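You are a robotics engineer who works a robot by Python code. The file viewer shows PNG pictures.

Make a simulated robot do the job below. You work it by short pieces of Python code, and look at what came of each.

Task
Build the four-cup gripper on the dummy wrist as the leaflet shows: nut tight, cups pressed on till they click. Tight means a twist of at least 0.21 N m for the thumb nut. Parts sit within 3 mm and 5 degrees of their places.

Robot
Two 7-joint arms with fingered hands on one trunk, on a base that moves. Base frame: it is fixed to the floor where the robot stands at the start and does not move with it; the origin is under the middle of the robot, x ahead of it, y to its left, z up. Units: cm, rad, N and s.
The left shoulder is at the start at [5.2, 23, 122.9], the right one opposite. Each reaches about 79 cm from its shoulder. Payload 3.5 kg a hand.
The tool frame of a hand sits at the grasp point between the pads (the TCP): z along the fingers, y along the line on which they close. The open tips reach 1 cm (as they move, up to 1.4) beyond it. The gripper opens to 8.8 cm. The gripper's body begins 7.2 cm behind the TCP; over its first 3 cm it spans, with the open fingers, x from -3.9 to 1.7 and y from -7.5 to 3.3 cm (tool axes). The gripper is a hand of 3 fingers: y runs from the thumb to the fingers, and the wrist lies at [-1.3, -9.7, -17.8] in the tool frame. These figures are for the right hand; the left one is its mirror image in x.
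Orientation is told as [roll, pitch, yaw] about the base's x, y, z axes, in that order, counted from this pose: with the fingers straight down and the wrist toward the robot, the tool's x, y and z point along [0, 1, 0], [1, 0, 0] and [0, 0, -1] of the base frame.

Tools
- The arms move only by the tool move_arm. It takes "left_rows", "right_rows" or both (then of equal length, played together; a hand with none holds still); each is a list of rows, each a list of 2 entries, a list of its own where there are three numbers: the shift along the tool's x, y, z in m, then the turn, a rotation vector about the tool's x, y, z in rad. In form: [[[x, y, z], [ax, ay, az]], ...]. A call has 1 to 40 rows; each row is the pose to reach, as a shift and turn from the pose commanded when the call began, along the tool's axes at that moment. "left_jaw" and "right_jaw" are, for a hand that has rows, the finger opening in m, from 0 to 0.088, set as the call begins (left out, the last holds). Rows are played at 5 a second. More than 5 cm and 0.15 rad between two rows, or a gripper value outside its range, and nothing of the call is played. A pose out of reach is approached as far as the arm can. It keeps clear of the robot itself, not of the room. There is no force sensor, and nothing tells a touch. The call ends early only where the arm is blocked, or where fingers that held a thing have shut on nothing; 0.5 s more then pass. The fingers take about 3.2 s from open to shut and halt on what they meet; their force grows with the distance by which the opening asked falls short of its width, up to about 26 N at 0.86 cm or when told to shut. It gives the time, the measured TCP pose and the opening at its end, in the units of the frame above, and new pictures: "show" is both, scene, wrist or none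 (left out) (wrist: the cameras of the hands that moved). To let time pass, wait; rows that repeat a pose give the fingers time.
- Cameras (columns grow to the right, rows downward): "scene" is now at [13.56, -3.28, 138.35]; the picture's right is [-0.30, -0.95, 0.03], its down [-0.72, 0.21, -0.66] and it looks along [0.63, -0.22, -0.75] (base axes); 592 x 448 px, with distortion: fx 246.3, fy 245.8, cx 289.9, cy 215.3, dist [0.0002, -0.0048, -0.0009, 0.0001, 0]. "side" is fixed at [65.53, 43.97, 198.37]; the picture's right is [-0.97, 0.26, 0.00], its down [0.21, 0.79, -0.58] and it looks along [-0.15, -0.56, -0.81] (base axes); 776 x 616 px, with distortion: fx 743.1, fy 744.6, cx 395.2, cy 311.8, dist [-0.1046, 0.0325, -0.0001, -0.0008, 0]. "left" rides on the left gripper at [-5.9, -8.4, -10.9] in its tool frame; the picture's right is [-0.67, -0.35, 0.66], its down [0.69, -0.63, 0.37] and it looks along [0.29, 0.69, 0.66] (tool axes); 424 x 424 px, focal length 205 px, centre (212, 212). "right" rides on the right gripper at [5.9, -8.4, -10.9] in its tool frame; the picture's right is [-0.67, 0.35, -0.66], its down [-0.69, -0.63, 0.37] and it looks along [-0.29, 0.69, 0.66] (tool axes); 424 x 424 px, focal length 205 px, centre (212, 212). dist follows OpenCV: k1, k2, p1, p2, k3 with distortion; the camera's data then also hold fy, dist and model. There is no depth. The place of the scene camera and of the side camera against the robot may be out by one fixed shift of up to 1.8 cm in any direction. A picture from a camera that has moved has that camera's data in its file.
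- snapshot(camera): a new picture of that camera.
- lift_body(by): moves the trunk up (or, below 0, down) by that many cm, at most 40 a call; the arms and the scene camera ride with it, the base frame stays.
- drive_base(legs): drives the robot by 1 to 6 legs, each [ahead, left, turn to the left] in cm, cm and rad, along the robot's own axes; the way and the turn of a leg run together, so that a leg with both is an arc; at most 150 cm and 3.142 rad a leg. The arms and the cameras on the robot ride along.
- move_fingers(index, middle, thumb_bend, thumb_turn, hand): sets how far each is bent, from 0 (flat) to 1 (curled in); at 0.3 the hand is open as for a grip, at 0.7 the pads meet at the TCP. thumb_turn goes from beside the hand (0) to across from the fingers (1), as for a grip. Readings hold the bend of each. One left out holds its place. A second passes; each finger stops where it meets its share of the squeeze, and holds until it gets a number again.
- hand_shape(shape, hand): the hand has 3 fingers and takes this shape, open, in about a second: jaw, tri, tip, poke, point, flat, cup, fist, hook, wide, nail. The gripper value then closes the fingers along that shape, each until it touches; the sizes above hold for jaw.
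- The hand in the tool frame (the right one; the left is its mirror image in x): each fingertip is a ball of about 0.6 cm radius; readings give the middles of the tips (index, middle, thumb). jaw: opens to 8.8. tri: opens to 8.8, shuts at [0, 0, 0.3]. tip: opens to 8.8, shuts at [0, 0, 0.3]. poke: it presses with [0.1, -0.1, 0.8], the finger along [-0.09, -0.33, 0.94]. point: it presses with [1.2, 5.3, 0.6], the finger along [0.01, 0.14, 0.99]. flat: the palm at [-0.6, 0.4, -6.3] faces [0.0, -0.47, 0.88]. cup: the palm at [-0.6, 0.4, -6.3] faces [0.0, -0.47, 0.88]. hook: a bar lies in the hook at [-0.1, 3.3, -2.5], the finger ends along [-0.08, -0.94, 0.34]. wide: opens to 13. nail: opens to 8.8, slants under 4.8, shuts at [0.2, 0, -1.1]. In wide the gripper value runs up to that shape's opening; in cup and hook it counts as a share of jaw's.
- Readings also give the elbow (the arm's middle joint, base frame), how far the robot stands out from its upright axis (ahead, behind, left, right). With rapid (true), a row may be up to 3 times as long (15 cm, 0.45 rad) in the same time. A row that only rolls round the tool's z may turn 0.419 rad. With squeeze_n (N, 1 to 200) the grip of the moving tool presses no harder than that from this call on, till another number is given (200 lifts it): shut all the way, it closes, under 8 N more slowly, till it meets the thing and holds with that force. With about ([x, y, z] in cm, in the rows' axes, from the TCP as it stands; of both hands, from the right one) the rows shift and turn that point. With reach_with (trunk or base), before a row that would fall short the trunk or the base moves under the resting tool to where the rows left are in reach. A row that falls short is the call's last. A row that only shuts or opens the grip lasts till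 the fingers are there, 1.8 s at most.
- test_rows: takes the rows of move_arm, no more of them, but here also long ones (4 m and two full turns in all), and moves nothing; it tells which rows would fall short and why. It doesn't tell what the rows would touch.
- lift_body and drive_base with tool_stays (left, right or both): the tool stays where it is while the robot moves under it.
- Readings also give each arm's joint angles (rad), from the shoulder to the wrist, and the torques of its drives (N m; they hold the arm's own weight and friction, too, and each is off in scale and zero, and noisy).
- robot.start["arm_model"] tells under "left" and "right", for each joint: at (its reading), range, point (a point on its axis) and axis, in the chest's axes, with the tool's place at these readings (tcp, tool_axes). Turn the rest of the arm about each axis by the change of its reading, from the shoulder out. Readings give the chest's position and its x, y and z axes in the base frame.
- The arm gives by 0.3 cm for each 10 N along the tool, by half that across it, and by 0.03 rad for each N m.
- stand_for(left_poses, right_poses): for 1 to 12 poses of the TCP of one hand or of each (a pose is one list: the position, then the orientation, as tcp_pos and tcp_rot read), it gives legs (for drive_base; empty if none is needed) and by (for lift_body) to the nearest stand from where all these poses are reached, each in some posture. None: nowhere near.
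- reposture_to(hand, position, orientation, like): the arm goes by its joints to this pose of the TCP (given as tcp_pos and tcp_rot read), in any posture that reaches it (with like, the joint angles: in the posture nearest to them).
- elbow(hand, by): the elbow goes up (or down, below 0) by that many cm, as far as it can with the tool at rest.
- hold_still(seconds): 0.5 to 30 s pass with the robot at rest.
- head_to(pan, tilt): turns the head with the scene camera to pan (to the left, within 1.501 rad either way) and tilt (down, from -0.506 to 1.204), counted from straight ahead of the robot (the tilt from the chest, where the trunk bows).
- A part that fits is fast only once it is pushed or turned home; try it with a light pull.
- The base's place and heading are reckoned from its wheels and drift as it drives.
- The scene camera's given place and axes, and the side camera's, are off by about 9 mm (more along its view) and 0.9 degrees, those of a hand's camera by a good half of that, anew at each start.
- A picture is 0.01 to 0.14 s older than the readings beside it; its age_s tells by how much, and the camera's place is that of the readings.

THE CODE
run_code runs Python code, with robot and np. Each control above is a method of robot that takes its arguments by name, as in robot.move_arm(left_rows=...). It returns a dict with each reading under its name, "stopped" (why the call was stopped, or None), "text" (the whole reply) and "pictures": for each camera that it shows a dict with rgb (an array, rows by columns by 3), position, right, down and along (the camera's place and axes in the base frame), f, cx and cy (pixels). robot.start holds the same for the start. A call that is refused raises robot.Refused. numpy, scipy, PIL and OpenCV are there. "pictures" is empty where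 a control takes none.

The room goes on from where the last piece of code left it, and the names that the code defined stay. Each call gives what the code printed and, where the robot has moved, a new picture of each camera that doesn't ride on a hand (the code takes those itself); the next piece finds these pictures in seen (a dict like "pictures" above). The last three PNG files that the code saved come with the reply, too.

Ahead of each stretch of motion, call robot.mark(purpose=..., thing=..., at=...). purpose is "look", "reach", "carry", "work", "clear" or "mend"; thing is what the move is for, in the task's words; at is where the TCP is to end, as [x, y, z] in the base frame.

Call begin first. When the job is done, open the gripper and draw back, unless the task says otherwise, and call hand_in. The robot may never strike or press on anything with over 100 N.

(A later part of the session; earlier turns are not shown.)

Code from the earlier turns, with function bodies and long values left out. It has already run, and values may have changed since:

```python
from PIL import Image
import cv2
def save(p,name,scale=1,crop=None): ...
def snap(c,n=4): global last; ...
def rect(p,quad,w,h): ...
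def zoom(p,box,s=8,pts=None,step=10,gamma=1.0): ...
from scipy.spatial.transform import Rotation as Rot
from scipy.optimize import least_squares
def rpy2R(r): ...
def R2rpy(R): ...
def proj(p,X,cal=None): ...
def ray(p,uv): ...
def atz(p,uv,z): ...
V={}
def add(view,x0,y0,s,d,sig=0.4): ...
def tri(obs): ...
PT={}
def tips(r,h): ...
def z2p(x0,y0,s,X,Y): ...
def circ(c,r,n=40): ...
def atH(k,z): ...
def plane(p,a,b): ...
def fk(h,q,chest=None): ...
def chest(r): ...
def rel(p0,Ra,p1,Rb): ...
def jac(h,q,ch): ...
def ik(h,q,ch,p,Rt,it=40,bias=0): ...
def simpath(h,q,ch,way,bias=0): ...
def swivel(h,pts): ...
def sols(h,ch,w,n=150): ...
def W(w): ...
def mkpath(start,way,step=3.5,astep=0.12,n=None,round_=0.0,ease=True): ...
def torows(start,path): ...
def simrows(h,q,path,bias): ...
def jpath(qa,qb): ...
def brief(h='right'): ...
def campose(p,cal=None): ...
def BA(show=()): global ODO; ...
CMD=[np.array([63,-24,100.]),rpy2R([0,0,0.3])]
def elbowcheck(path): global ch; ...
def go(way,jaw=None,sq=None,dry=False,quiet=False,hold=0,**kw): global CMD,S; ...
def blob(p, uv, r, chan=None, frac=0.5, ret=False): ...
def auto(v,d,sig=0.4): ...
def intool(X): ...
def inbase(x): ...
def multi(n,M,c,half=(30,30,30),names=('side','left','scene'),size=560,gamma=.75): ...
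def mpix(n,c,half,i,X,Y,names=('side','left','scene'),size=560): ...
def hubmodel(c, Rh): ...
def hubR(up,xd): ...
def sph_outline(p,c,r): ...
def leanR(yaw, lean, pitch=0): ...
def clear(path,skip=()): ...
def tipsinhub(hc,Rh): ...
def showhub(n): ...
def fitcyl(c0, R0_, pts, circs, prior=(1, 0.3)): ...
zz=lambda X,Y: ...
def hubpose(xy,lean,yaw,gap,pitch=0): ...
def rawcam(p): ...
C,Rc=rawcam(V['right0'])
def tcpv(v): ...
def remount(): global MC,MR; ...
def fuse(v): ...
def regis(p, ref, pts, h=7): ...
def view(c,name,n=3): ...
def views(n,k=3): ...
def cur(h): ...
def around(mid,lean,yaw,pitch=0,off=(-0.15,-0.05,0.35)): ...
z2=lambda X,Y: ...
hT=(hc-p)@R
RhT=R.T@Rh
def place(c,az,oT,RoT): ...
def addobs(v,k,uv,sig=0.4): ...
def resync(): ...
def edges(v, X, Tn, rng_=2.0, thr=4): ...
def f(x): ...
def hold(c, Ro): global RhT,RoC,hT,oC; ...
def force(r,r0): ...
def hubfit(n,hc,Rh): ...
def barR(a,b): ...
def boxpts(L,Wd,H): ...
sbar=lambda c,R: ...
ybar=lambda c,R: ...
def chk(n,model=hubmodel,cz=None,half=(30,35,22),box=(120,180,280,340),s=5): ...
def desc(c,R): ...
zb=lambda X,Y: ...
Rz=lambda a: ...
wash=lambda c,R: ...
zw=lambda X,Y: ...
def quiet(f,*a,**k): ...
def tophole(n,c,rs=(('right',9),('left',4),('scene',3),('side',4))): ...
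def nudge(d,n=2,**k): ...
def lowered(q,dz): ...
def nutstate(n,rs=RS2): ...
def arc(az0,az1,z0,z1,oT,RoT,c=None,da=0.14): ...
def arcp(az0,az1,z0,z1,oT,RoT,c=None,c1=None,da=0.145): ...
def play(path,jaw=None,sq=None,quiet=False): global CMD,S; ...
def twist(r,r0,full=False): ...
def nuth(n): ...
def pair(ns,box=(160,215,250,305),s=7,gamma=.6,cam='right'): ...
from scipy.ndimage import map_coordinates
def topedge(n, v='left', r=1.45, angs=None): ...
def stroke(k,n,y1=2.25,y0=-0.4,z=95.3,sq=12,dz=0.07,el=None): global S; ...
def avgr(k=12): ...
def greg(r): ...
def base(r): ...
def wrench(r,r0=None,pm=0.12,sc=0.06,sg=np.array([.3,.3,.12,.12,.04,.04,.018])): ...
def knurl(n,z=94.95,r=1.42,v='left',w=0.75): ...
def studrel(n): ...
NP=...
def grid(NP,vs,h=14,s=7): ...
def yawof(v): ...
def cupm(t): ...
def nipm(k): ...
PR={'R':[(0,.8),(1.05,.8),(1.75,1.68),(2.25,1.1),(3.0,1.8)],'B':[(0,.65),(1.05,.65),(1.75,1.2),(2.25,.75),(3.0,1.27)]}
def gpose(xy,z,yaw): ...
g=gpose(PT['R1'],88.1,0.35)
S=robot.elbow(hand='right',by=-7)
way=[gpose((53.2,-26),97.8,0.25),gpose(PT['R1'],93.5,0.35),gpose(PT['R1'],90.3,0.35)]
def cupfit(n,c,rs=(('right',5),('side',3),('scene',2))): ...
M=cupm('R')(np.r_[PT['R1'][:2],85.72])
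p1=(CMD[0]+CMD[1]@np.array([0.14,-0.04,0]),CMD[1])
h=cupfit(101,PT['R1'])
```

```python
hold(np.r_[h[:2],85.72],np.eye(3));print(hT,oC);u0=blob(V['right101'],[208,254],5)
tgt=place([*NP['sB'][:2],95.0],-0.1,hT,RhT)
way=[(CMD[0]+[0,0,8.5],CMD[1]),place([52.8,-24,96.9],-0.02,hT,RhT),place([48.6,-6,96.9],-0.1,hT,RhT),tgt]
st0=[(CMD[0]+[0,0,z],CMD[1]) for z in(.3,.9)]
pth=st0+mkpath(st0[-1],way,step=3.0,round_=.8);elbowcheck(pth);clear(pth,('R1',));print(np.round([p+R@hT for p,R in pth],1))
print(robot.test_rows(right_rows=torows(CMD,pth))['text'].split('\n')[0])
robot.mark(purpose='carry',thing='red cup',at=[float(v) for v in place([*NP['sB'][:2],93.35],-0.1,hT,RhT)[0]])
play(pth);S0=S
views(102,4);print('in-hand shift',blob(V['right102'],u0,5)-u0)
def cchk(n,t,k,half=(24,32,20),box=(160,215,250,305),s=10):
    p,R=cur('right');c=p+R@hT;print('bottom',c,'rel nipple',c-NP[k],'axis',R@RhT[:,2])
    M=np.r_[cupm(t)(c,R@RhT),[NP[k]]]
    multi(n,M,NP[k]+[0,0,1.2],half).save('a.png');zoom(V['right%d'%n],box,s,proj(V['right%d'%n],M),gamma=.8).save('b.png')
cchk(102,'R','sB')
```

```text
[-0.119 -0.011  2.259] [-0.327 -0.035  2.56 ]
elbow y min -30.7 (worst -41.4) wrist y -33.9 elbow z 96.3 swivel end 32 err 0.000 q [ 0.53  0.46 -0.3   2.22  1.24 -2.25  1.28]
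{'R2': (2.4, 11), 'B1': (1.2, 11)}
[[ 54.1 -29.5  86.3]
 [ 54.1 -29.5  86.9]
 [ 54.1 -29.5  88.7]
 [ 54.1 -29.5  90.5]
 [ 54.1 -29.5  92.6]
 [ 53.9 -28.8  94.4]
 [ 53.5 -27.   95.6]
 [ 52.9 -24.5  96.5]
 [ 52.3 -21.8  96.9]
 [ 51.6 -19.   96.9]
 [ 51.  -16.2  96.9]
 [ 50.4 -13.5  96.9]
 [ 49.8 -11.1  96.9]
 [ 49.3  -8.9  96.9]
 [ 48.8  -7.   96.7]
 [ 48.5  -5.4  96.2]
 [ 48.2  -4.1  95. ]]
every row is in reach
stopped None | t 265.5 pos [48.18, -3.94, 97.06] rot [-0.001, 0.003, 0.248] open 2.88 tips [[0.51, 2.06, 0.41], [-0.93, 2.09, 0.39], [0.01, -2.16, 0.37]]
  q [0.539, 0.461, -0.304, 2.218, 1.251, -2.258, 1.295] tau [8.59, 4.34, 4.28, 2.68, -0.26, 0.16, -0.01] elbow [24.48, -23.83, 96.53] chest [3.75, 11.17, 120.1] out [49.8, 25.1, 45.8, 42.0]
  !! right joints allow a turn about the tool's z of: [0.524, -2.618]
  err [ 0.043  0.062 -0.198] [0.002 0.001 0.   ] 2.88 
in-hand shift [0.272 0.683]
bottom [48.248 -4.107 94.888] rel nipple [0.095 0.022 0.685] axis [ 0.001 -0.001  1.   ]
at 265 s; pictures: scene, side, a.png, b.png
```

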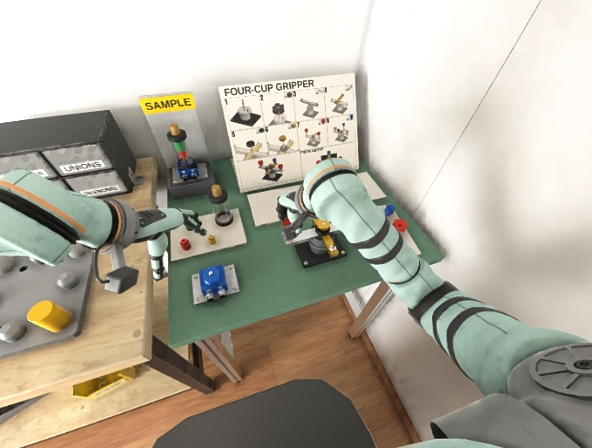

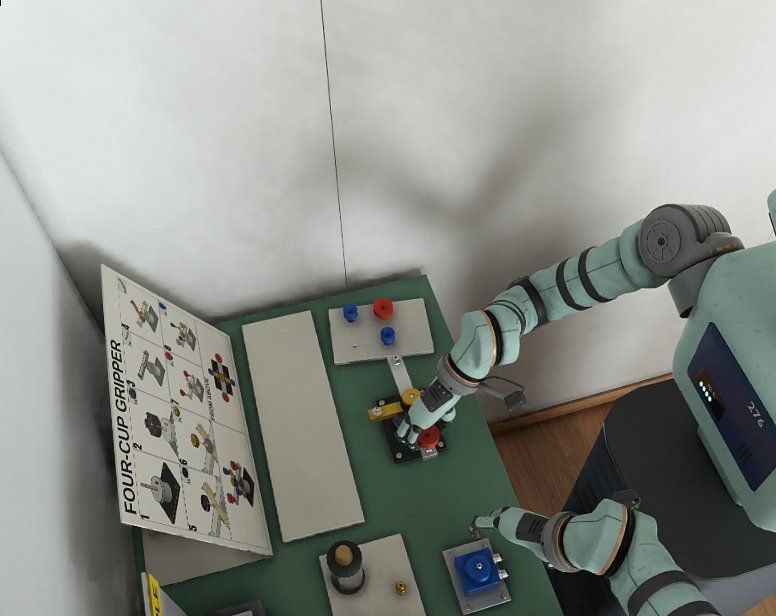

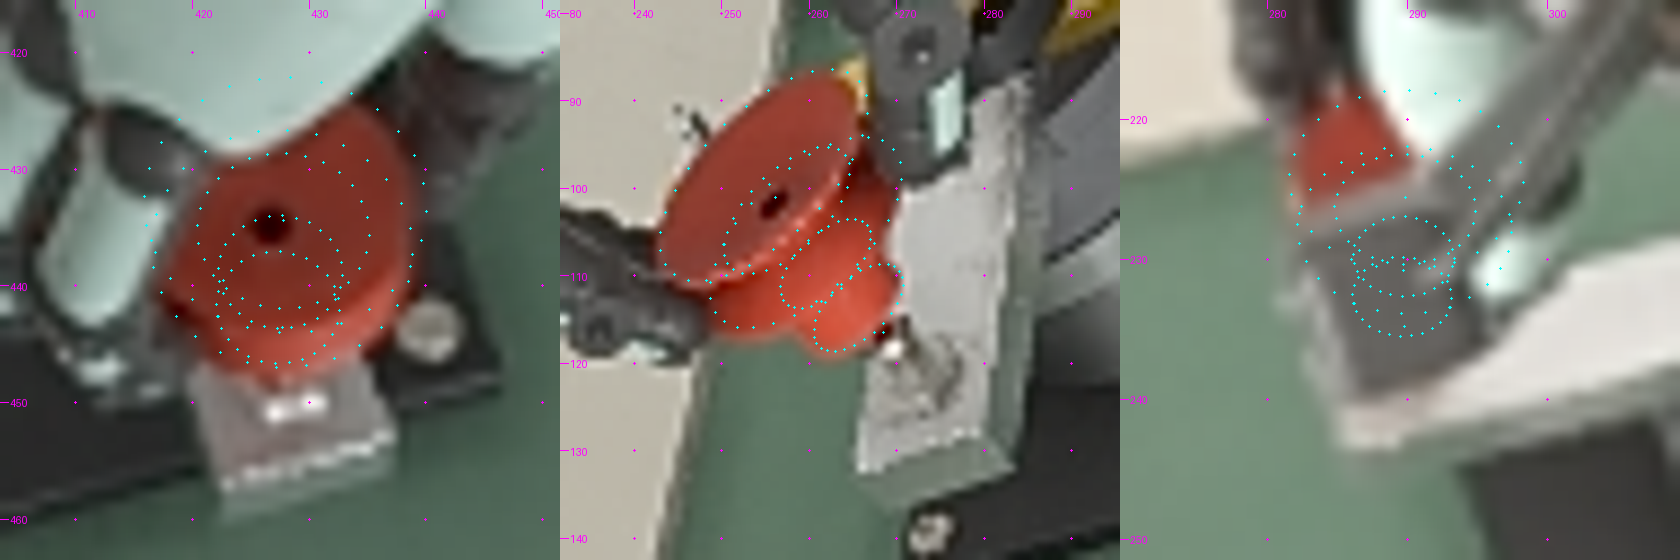

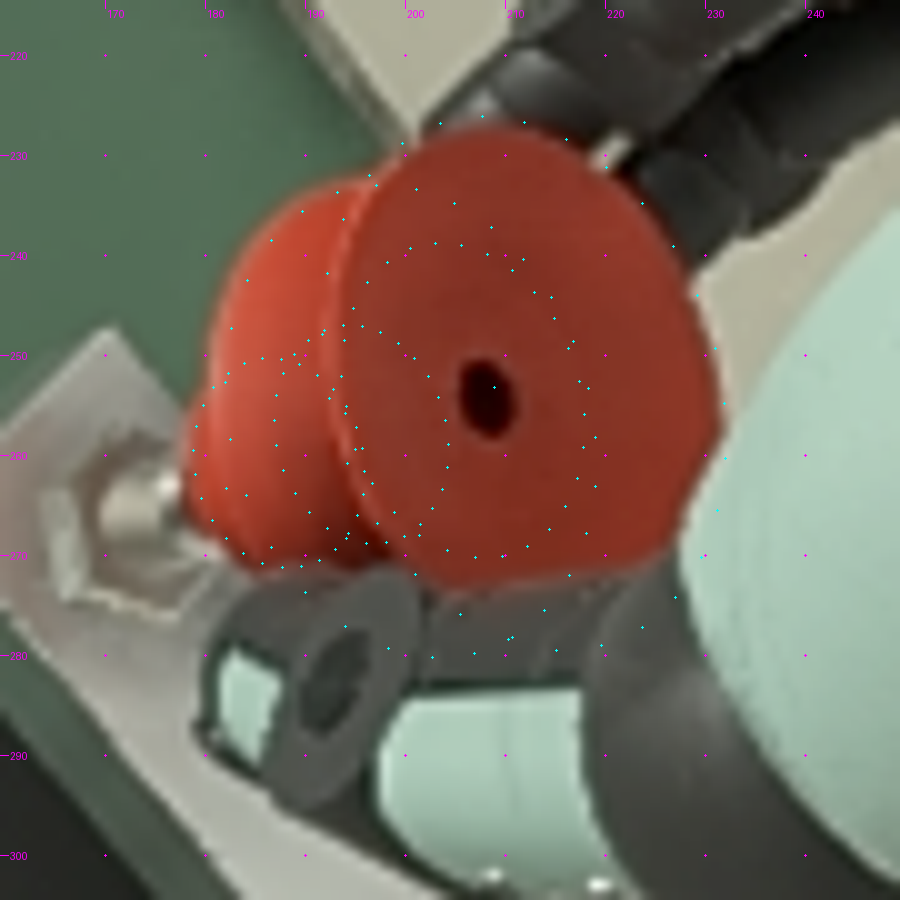

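```python
def colour(p,t):
    g=p['rgb'].astype(float)
    return (g[:,:,0]-g[:,:,1]) if t=='R' else (g[:,:,2]-g[:,:,0])
AA=np.linspace(0,2*np.pi,72,endpoint=False)
def silpts(p,t,c,R):
    rings=[np.c_[r*np.cos(AA),r*np.sin(AA),0*AA+z] for z,r in PR[t]];U=[proj(p,c+m@R.T) for m in rings]
    H=[cv2.convexHull(np.r_[U[i],U[i+1]].astype(np.float32)) for i in range(len(U)-1)];out=[]
    for i in(0,2,4):
        T=np.roll(U[i],-1,0)-np.roll(U[i],1,0);N=np.c_[T[:,1],-T[:,0]];N/=np.linalg.norm(N,axis=1)[:,None];N*=np.sign(((U[i]-U[i].mean(0))*N).sum(1))[:,None]
        for m,u,nn in zip(rings[i],U[i],N):
            if all(cv2.pointPolygonTest(h,tuple(float(a) for a in u+.15*nn),False)<0 for h in H): out.append((m,u,nn,i))
    return out
def cuppose(n,t,c,R,vs=('right','left','side'),hv=('right','left','side'),tilt=0.06,show=True,it=3):
    c0,R0=np.array(c),np.array(R);x=np.zeros(5+len(vs))
    def pose(x):
        Rr=Rot.from_rotvec([x[3],x[4],0]).as_matrix()@R0;return c0+x[:3]+2*(R0[:,2]-Rr[:,2]),Rr
    for _ in range(it):
        c,R=pose(x);E=[];Hs=[]
        for j,v in enumerate(vs):
            p=V[v+str(n)];g=colour(p,t);L=p['rgb'].astype(float).mean(2);s=np.linspace(-2.5,2.5,21)
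            for m,u,nn,i in silpts(p,t,c,R):
                q=u+s[:,None]*nn;a=map_coordinates(g,[q[:,1],q[:,0]],order=1);hi,lo=a[:3].mean(),a[-3:].mean()
                if hi>35 and lo<18 and hi-lo>35:
                    d=-2.5+.25*(np.clip((a-lo)/(hi-lo),-.1,1.1).sum()-.5);E.append((j,m,u+d*nn,nn))
        for v in hv:
            p=V[v+str(n)];u=proj(p,c+2.48*R[:,2]);b=blob(p,u,{'right':6,'left':3,'side':3,'scene':2}[v]-(t=='B'))
            if np.linalg.norm(b-u)<2.5:Hs.append((v,b))
        G=[(j,np.array([e[1] for e in E if e[0]==j]),np.array([e[2] for e in E if e[0]==j]),np.array([e[3] for e in E if e[0]==j])) for j in range(len(vs)) if any(e[0]==j for e in E)]
        def f(x):
            c,R=pose(x);r=[x[3:5]/tilt*.3,x[5:]*1.0,x[:3]*.3]
            for j,m,u,nn in G:r.append((((proj(V[vs[j]+str(n)],c+m@R.T)-u)*nn).sum(1)+x[5+j])*.6)
            for v,b in Hs: r+= [proj(V[v+str(n)],c+2.48*R[:,2])-b]*3
            return np.concatenate(r)
        so=least_squares(f,x,loss='cauchy',f_scale=.25);x=so.x
    c,R=pose(x);print('cup bottom',c,'axis',R[:,2],'n',[len(g[1]) for g in G],'holes',[(v,np.round(proj(V[v+str(n)],c+2.48*R[:,2])-b,1).tolist()) for v,b in Hs],'bias',x[5:],'mad',np.median(abs(so.fun)))
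    if show:
        im=Image.new('RGB',(560*len(vs),560))
        for j,v in enumerate(vs):
            p=V[v+str(n)];r=proj(p,c+[0,0,1.3]).round();h={'right':38,'left':26,'side':18,'scene':16}[v]
            im.paste(zoom(p,(r[0]-h,r[1]-h,r[0]+h,r[1]+h),280/h,[e[1] for e in silpts(p,t,c,R)]+[proj(p,c+2.48*R[:,2])],gamma=.75),(560*j,0))
        im.save('a.png')
    return c,R
p,R=cur('right');c,Ro=cuppose(102,'R',p+R@hT,R@RhT);print(c-NP['sB'])
print('left nipple',proj(V['left102'],NP['sB']))
multi(102,None,np.r_[PT['R1'][:2],86],(16,16,12)).save('b.png')
```

```text
cup bottom [48.216 -4.083 94.855] axis [0.033 0.016 0.999] n [78, 113, 52] holes [('right', [-0.2, -2.1]), ('left', [0.1, 0.2]), ('side', [0.9, 0.3])] bias [ 0.116  0.153 -0.031] mad 0.13710759138555492
[0.064 0.046 0.652]
left nipple [268.511 116.496]
at 265 s; pictures: a.png, b.png
```

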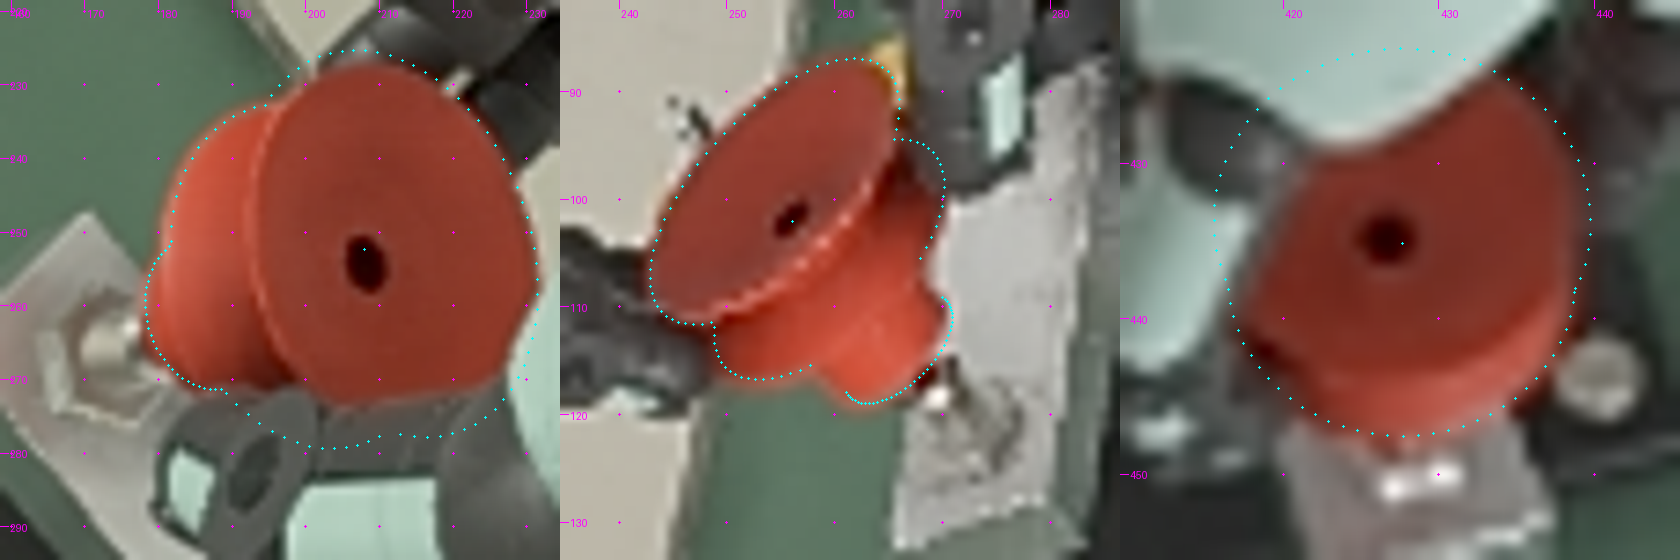

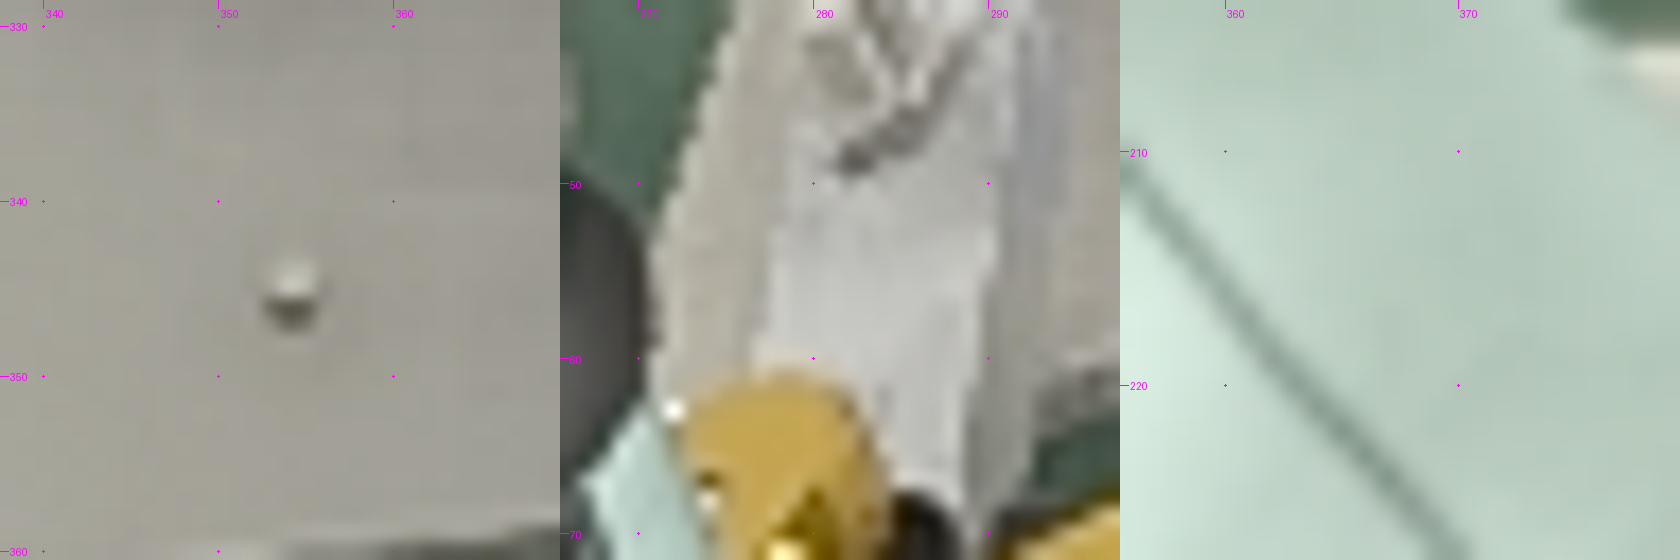

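```python
def cuppose(n,t,c,R,vs=('right','left','side'),hv=('right','left','side'),tilt=0.06,show=True,it=3,ymax=None):
    ymax=ymax or (268 if t=='R' else 262)
    c0,R0=np.array(c),np.array(R);m_=len(vs);x=np.zeros(5+3*m_);so_={'right':.9,'left':.15,'side':.25,'scene':.25}
    def pose(x):
        Rr=Rot.from_rotvec([x[3],x[4],0]).as_matrix()@R0;return c0+x[:3]+2*(R0[:,2]-Rr[:,2]),Rr
    off=lambda x,j:x[5+m_+2*j:7+m_+2*j]
    for k in range(it+1):
        c,R=pose(x);E=[];Hs=[]
        for j,v in enumerate(vs):
            p=V[v+str(n)];g=colour(p,t);s=np.linspace(-2.5,2.5,21)
            if v in hv:
                u=proj(p,c+2.48*R[:,2])+off(x,j);b=blob(p,u,{'right':6,'left':3,'side':3,'scene':3}[v]-(t=='B'))
                if np.linalg.norm(b-u)<3:Hs.append((j,b))
            if k==0:continue
            for m,u,nn,i in silpts(p,t,c,R):
                u=u+off(x,j)
                if v=='right' and (u[1]>ymax or (u[0]>225 and u[1]>254)):continue
                q=u+s[:,None]*nn;a=map_coordinates(g,[q[:,1],q[:,0]],order=1);hi,lo=a[:3].mean(),a[-3:].mean()
                if hi>35 and lo<18 and hi-lo>35:
                    d=-2.5+.25*(np.clip((a-lo)/(hi-lo),-.1,1.1).sum()-.5);E.append((j,m,u+d*nn,nn))
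        G=[(j,np.array([e[1] for e in E if e[0]==j]),np.array([e[2] for e in E if e[0]==j]),np.array([e[3] for e in E if e[0]==j])) for j in range(m_) if any(e[0]==j for e in E)]
        def f(x):
            c,R=pose(x);r=[x[3:5]/tilt*.2,x[5:5+m_]*.5,x[:3]*.3]+[off(x,j)/so_[v]*.15 for j,v in enumerate(vs)]*3
            for j,m,u,nn in G:r.append((((proj(V[vs[j]+str(n)],c+m@R.T)+off(x,j)-u)*nn).sum(1)+x[5+j])*(.6 if vs[j] in('right','left') else .3))
            for j,b in Hs: r+= [proj(V[vs[j]+str(n)],c+2.48*R[:,2])+off(x,j)-b]*3
            return np.concatenate(r)
        so=least_squares(f,x,loss='cauchy' if k else 'linear',f_scale=.25);x=so.x
    c,R=pose(x);print('cup bottom',c,'axis',R[:,2],'n',[len(g[1]) for g in G],'holes',[(vs[j],np.round(proj(V[vs[j]+str(n)],c+2.48*R[:,2])+off(x,j)-b,1).tolist()) for j,b in Hs],'bias',np.round(x[5:],2),'mad %.2f'%np.median(abs(so.fun)))
    if show:
        im=Image.new('RGB',(560*m_,560))
        for j,v in enumerate(vs):
            p=V[v+str(n)];r=proj(p,c+[0,0,1.0]).round();h={'right':38,'left':26,'side':18,'scene':16}[v]
            im.paste(zoom(p,(r[0]-h,r[1]-h,r[0]+h,r[1]+h),280/h,np.array([e[1] for e in silpts(p,t,c,R)]+[proj(p,c+2.48*R[:,2])])+off(x,j),gamma=.75),(560*j,0))
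        im.save('a.png')
    return c,R
cuppose(100,'R',np.r_[PT['R1'][:2],85.72],np.eye(3),vs=('right','side','scene'),hv=('right','side','scene'),ymax=278)
cuppose(101,'R',np.r_[PT['R1'][:2],85.72],np.eye(3),vs=('right','side','scene'),hv=('right','side','scene'))
p,R=cur('right');c,Ro=cuppose(102,'R',p+R@hT,R@RhT);print(c-NP['sB'])
```

```text
cup bottom [ 54.261 -29.743  85.65 ] axis [-0.046 -0.01   0.999] n [53, 100, 108] holes [('right', [0.1, -0.1]), ('side', [0.1, -0.1]), ('scene', [0.6, 0.0])] bias [ 0.3   0.05 -0.09 -0.27  0.35  0.07 -0.07 -0.33 -0.29] mad 0.04
cup bottom [ 54.309 -29.651  85.702] axis [-0.057 -0.019  0.998] n [52, 102, 111] holes [('right', [-0.0, -0.2]), ('side', [0.4, -0.1]), ('scene', [0.0, -0.2])] bias [ 0.17 -0.17 -0.12 -0.61  0.32  0.04 -0.02 -0.18 -0.35] mad 0.06
cup bottom [48.367 -4.12  94.814] axis [-0.   -0.01  1.  ] n [43, 115, 48] holes [('right', [-0.1, -0.0]), ('left', [-0.1, 0.0]), ('side', [0.3, 0.1])] bias [ 0.44  0.07  0.14 -0.77  1.34 -0.06 -0.02  0.02  0.16] mad 0.08
[0.214 0.008 0.611]
at 265 s; pictures: a.png
```

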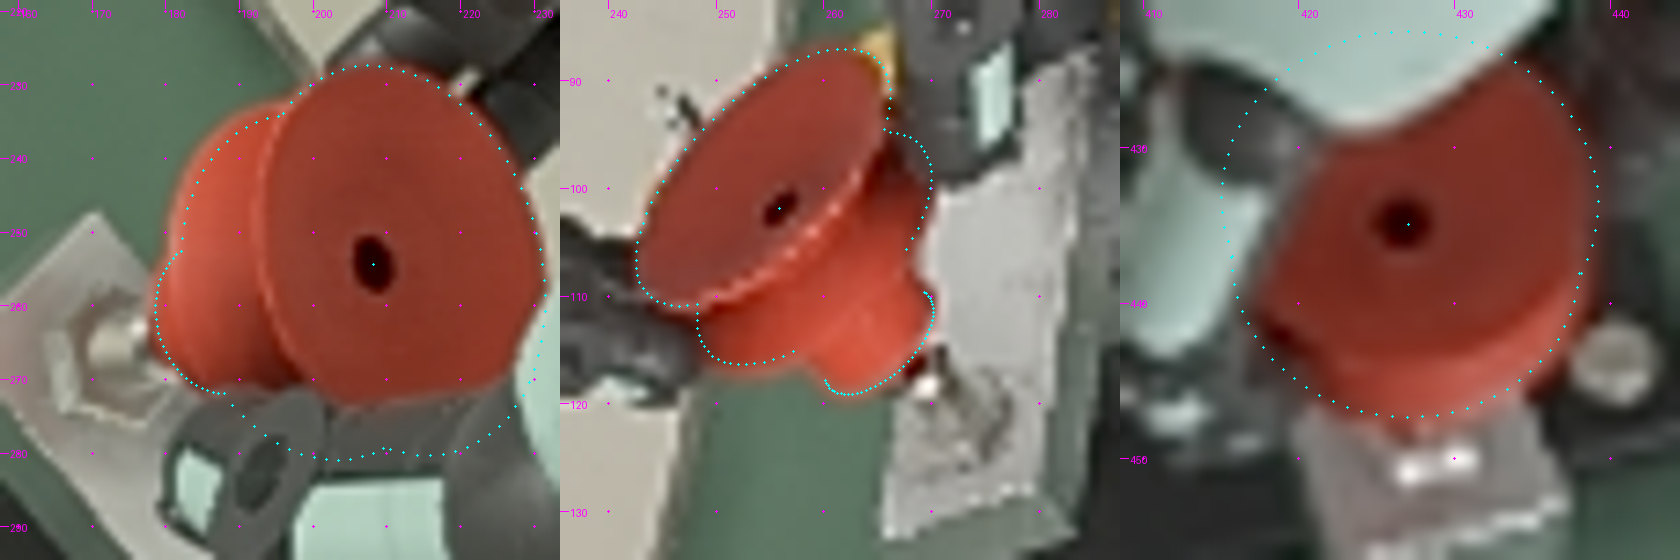

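```python
for rb,zb in((1.72,1.7),(1.72,1.62),(1.76,1.66)):
    PR['R'][2]=(zb,rb);print(rb,zb)
    cuppose(99,'R',np.r_[PT['R1'][:2],85.72],np.eye(3),vs=('right','side','scene'),hv=('right','side','scene'),ymax=280,show=False)
    cuppose(100,'R',np.r_[PT['R1'][:2],85.72],np.eye(3),vs=('right','side','scene'),hv=('right','side','scene'),ymax=278,show=False)
    c,Ro=cuppose(102,'R',p+R@hT,R@RhT);print('   ',c-NP['sB'])
def nipm(k,az=None):
    c=NP[k];r=.42 if k[0]=='s' else .26;rh=.85 if k[0]=='s' else .8
    return np.r_[circ(c-[0,0,.18],r+.05,16),circ(c-[0,0,.9],r,16),circ(c-[0,0,.9],rh,24),circ(c-[0,0,1.2],rh,24),[c]]
im=Image.new('RGB',(1680,1120))
for i,(v,h) in enumerate((('right102',18),('left102',12),('side102',10),('right94',18),('left98',12),('side98',10))):
    r=proj(V[v],NP['sB']-[0,0,.6]).round()
    im.paste(zoom(V[v],(r[0]-h,r[1]-h,r[0]+h,r[1]+h),560/(2*h),proj(V[v],nipm('sB')),gamma=.9,step=5),(i%3*560,i//3*560))
im.save('b.png')
```

```text
1.72 1.7
cup bottom [ 54.265 -29.708  85.705] axis [-0.049 -0.006  0.999] n [78, 99, 109] holes [('right', [-0.2, 0.1]), ('side', [0.1, -0.1]), ('scene', [0.5, -0.0])] bias [ 0.39  0.01 -0.16 -0.45  0.33 -0.02 -0.1  -0.26 -0.2 ] mad 0.04
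cup bottom [ 54.295 -29.74   85.661] axis [-0.066 -0.009  0.998] n [69, 101, 111] holes [('right', [-0.2, 0.0]), ('side', [0.1, -0.1]), ('scene', [0.6, 0.0])] bias [ 0.37  0.01 -0.11 -0.49  0.41 -0.01 -0.08 -0.32 -0.29] mad 0.04
cup bottom [48.38  -4.138 94.808] axis [-0.005 -0.004  1.   ] n [58, 117, 51] holes [('right', [-0.2, -0.1]), ('left', [-0.1, 0.0]), ('side', [0.3, 0.0])] bias [ 0.53  0.05  0.09 -0.91  1.25 -0.07 -0.01  0.02  0.12] mad 0.07
    [ 0.228 -0.009  0.605]
1.72 1.62
cup bottom [ 54.25  -29.691  85.718] axis [-0.04  -0.013  0.999] n [78, 99, 110] holes [('right', [0.0, 0.0]), ('side', [0.0, -0.1]), ('scene', [0.5, -0.1])] bias [ 0.29 -0.01 -0.18 -0.42  0.32  0.01 -0.09 -0.24 -0.17] mad 0.04
cup bottom [ 54.278 -29.72   85.676] axis [-0.056 -0.018  0.998] n [68, 100, 112] holes [('right', [-0.0, -0.1]), ('side', [0.1, -0.2]), ('scene', [0.6, -0.0])] bias [ 0.27 -0.02 -0.12 -0.5   0.39  0.02 -0.08 -0.29 -0.26] mad 0.04
cup bottom [48.345 -4.087 94.843] axis [ 0.004 -0.016  1.   ] n [58, 116, 52] holes [('right', [-0.0, -0.1]), ('left', [-0.2, -0.1]), ('side', [0.5, 0.0])] bias [ 0.4   0.02 -0.03 -0.76  1.45 -0.07 -0.01  0.03  0.11] mad 0.06
    [0.192 0.041 0.64 ]
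1.76 1.66
cup bottom [ 54.228 -29.712  85.72 ] axis [-0.03  -0.003  1.   ] n [78, 98, 111] holes [('right', [0.2, 0.0]), ('side', [0.0, -0.1]), ('scene', [0.5, -0.1])] bias [ 0.22 -0.03 -0.19 -0.32  0.36  0.02 -0.09 -0.24 -0.17] mad 0.04
cup bottom [ 54.26  -29.742  85.675] axis [-0.047 -0.009  0.999] n [67, 99, 112] holes [('right', [0.1, -0.1]), ('side', [0.1, -0.2]), ('scene', [0.6, -0.0])] bias [ 0.22 -0.03 -0.13 -0.41  0.45  0.03 -0.08 -0.29 -0.25] mad 0.03
cup bottom [48.351 -4.105 94.829] axis [ 0.006 -0.017  1.   ] n [59, 115, 51] holes [('right', [0.1, -0.1]), ('left', [-0.2, -0.1]), ('side', [0.3, -0.0])] bias [ 0.39  0.03 -0.05 -0.82  1.29 -0.07 -0.02  0.03  0.13] mad 0.06
    [0.199 0.023 0.626]
at 265 s; pictures: a.png, b.png
```

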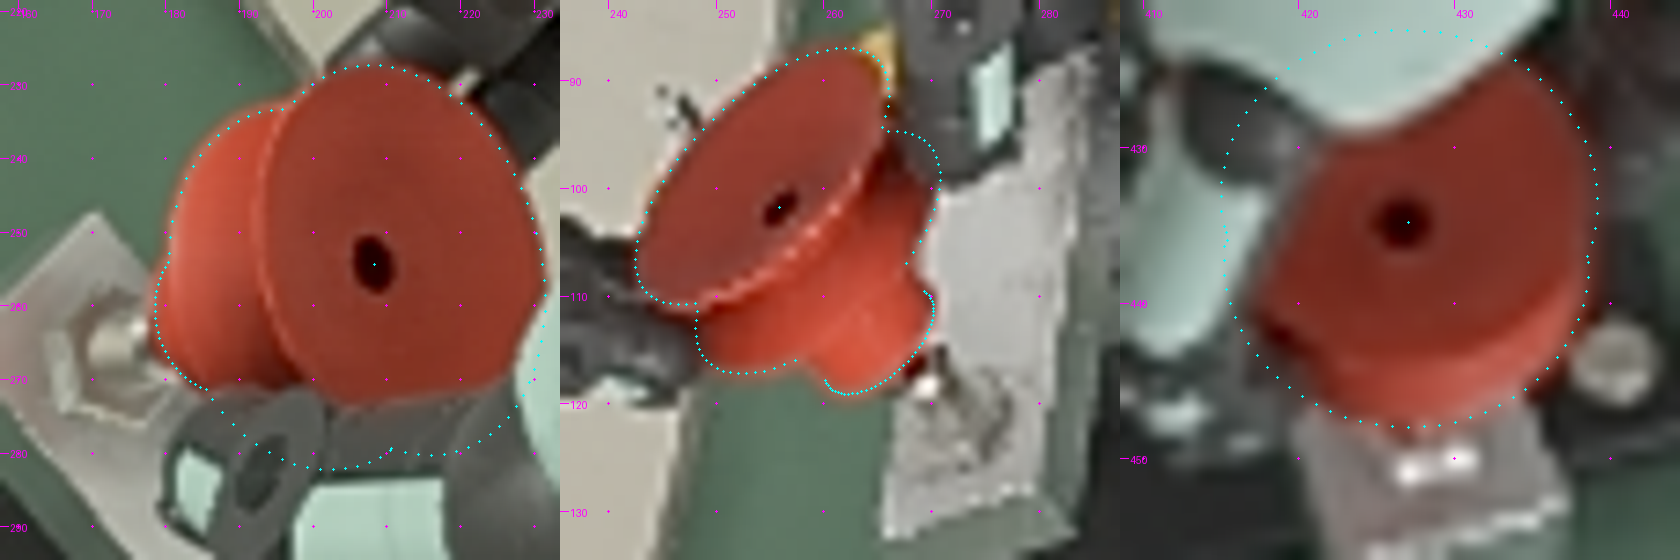

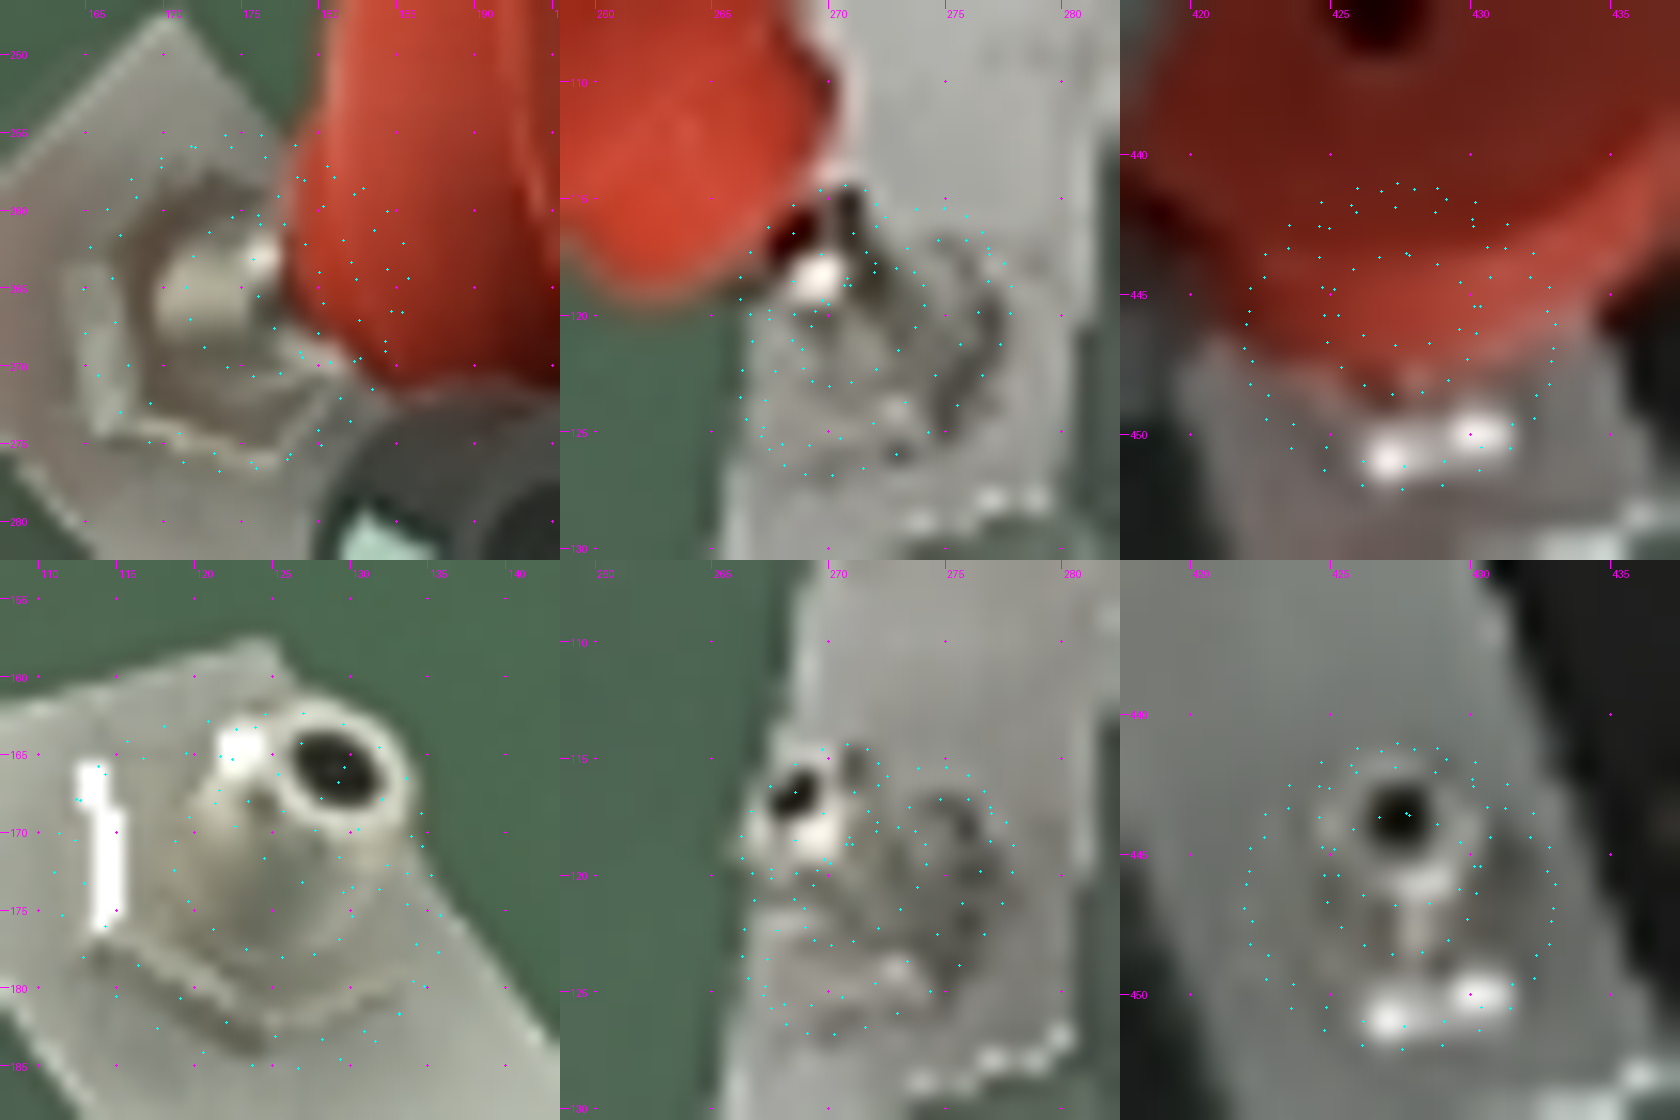

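```python
c=c-[0.02,0,0];hold(c,Rot.from_rotvec([0,0,-.1]).as_matrix())
def nud(d,n=2,**k):
    go([(CMD[0]+np.array(d),CMD[1])],n=n,quiet=True,**k);print('  F on hand',np.round(force(S,base(S)),1),'tips',S['right_fingertips'],'cmd z %.2f'%CMD[0][2],'tcp',S['right_tcp_pos'])
def cst(n,t,k,**kw):
    global cc,Rc
    views(n,3);p,R=cur('right');cc,Rc=cuppose(n,t,p+R@hT,R@RhT,**kw);print('rel nipple',cc-NP[k],'by tcp',p+R@hT-NP[k],'in-hand',blob(V['right%d'%n],u0,6)-u0)
nud([-0.17,-0.02,-0.5]);cst(103,'R','sB')
```

```text
err [ 0.023 -0.028 -0.038] [-0.001  0.003  0.   ] 2.88 [8.33, 3.37, 3.68, 2.53, -0.32, 0.15, -0.01]
  F on hand [-1.  -0.5  1.5] tips [[0.51, 2.06, 0.41], [-0.93, 2.09, 0.39], [0.01, -2.16, 0.37]] cmd z 96.76 tcp [47.99, -4.05, 96.72]
cup bottom [48.084 -4.253 94.397] axis [ 0.009 -0.006  1.   ] n [51, 110, 50] holes [('right', [0.0, -0.1]), ('left', [-0.2, -0.2]), ('side', [0.3, -0.0])] bias [ 0.37  0.07  0.03 -0.05 -0.12  0.   -0.01  0.01  0.08] mad 0.06
rel nipple [-0.069 -0.125  0.194] by tcp [-0.015 -0.048  0.268] in-hand [0.284 0.696]
at 266 s; pictures: scene, side, a.png
```

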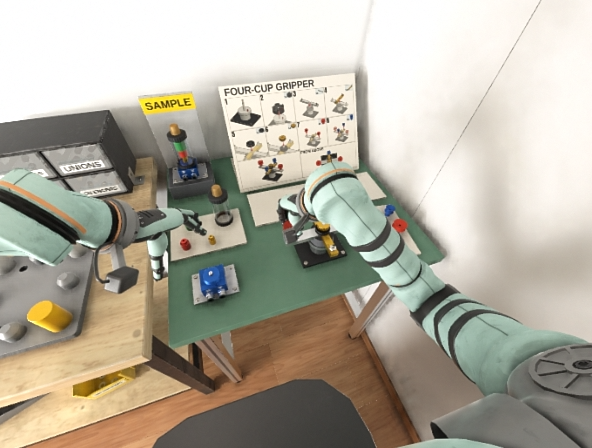

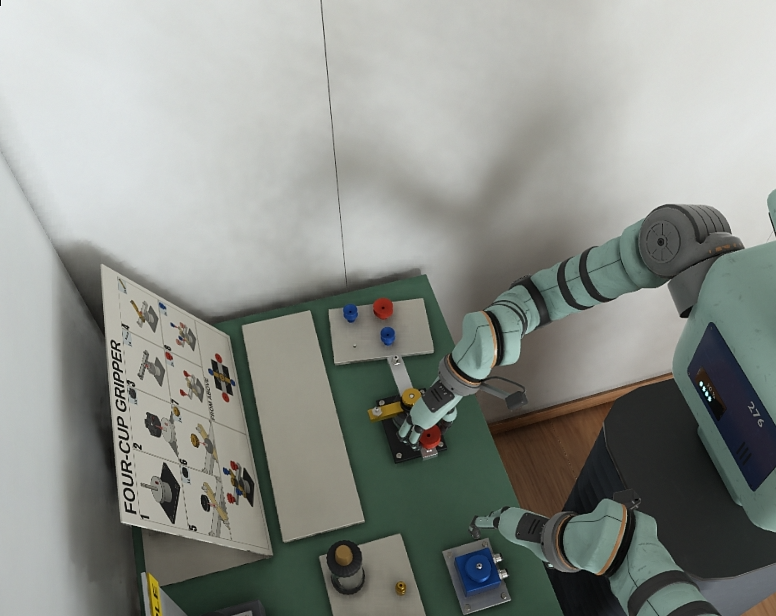

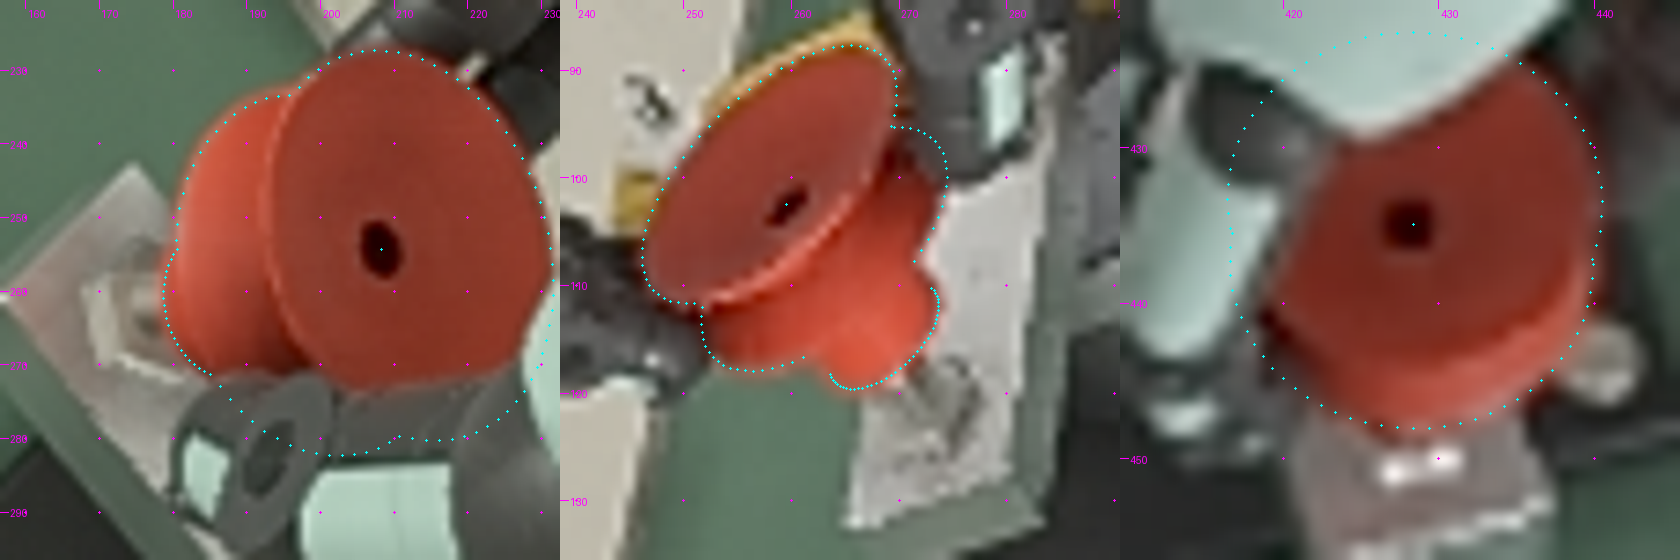

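```python
hold(cc,Rot.from_rotvec([0,0,-.1]).as_matrix())
c0=CMD[0]+np.array([0.05,0.08,0])
play([(c0+[0,0,-z],CMD[1]) for z in(.1,.35,.6)],quiet=True);print(np.round(force(S,base(S)),1),S['right_fingertips']);cst(104,'R','sB')
```

```text
err [-0.037  0.002 -0.128] [0.002 0.001 0.   ] 3.03 [8.29, 3.56, 3.74, 3.07, -0.23, 0.07, 0.01]
[0.8 0.1 0.2] [[0.51, 2.06, 0.41], [-1.0, 2.13, 0.28], [0.04, -2.18, 0.19]]
cup bottom [48.135 -4.135 93.667] axis [0.004 0.014 1.   ] n [57, 92, 42] holes [('right', [0.1, -0.1]), ('left', [-0.1, 0.2]), ('side', [0.1, 0.0])] bias [ 0.48 -0.05  0.1   0.07  0.45 -0.04  0.04  0.11 -0.07] mad 0.06
rel nipple [-0.018 -0.006 -0.536] by tcp [-0.108  0.024 -0.508] in-hand [0.504 0.46 ]
at 267 s; pictures: scene, side, a.png
```

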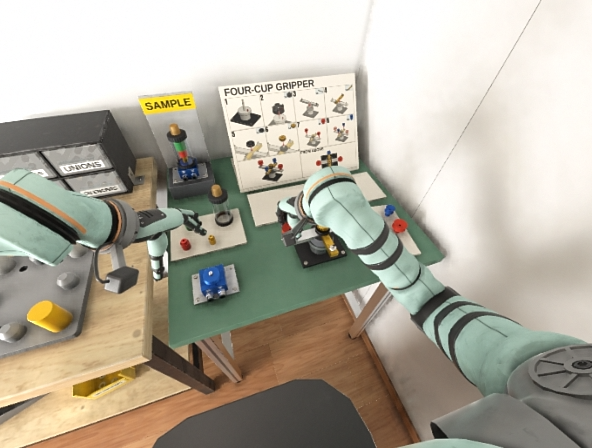

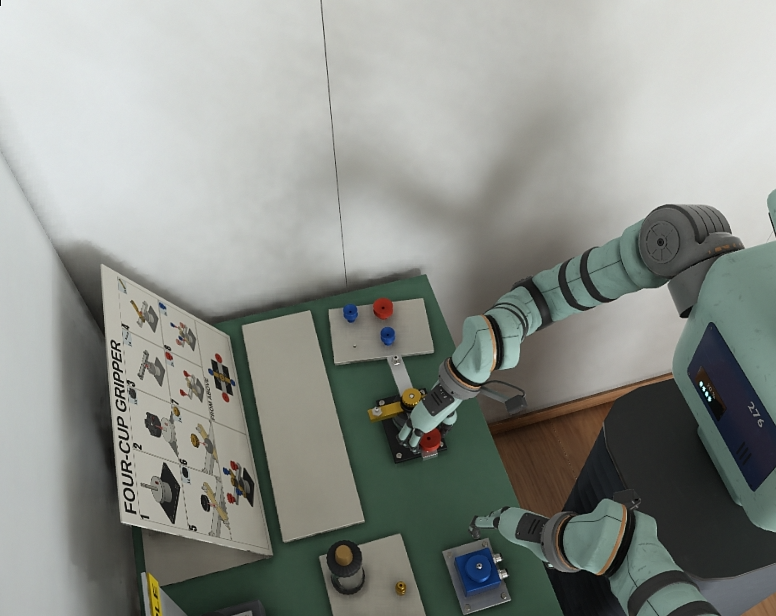

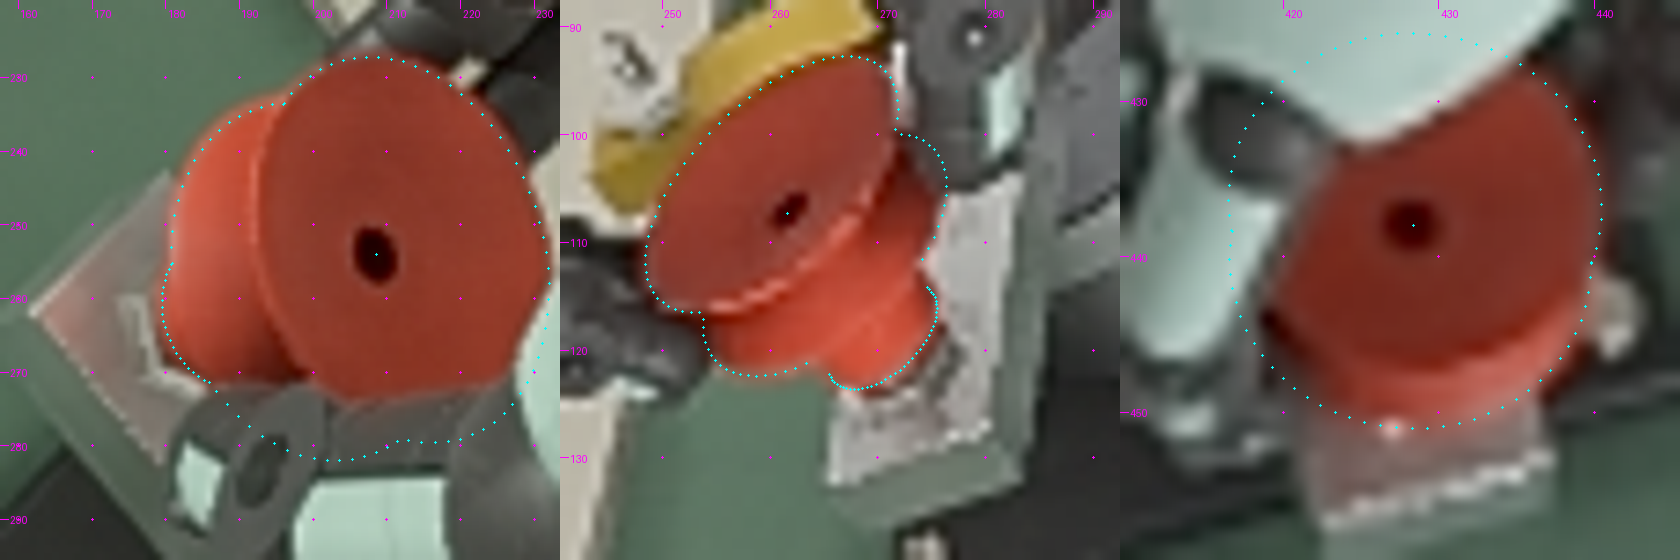

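```python
c0=CMD[0].copy()
robot.mark(purpose='work',thing='red cup',at=[float(v) for v in c0-[0,0,.85]])
play([(c0+[0,0,-z],CMD[1]) for z in(.2,.45,.7,.85)],jaw=2.0,sq=12,quiet=True);print(np.round(force(S,base(S)),1),S['right_fingertips']);cst(105,'R','sB')
```

```text
err [-0.097  0.132  0.132] [ 0. -0.  0.] 2.99 [5.5, 4.35, 2.35, 0.74, 0.16, -0.44, -0.11]
[2.2 1.1 8.2] [[0.51, 2.06, 0.41], [-1.0, 2.13, 0.28], [-0.04, -2.12, 0.23]]
cup bottom [48.201 -4.123 93.211] axis [-0.015  0.004  1.   ] n [47, 97, 37] holes [('right', [0.1, -0.2]), ('left', [-0.2, 0.0]), ('side', [0.1, -0.0])] bias [ 0.35 -0.04  0.04 -0.71  0.09 -0.04 -0.02  0.03  0.01] mad 0.05
rel nipple [ 0.049  0.005 -0.992] by tcp [-0.107  0.062 -1.141] in-hand [ 1.998 -0.028]
at 268 s; pictures: scene, side, a.png
```

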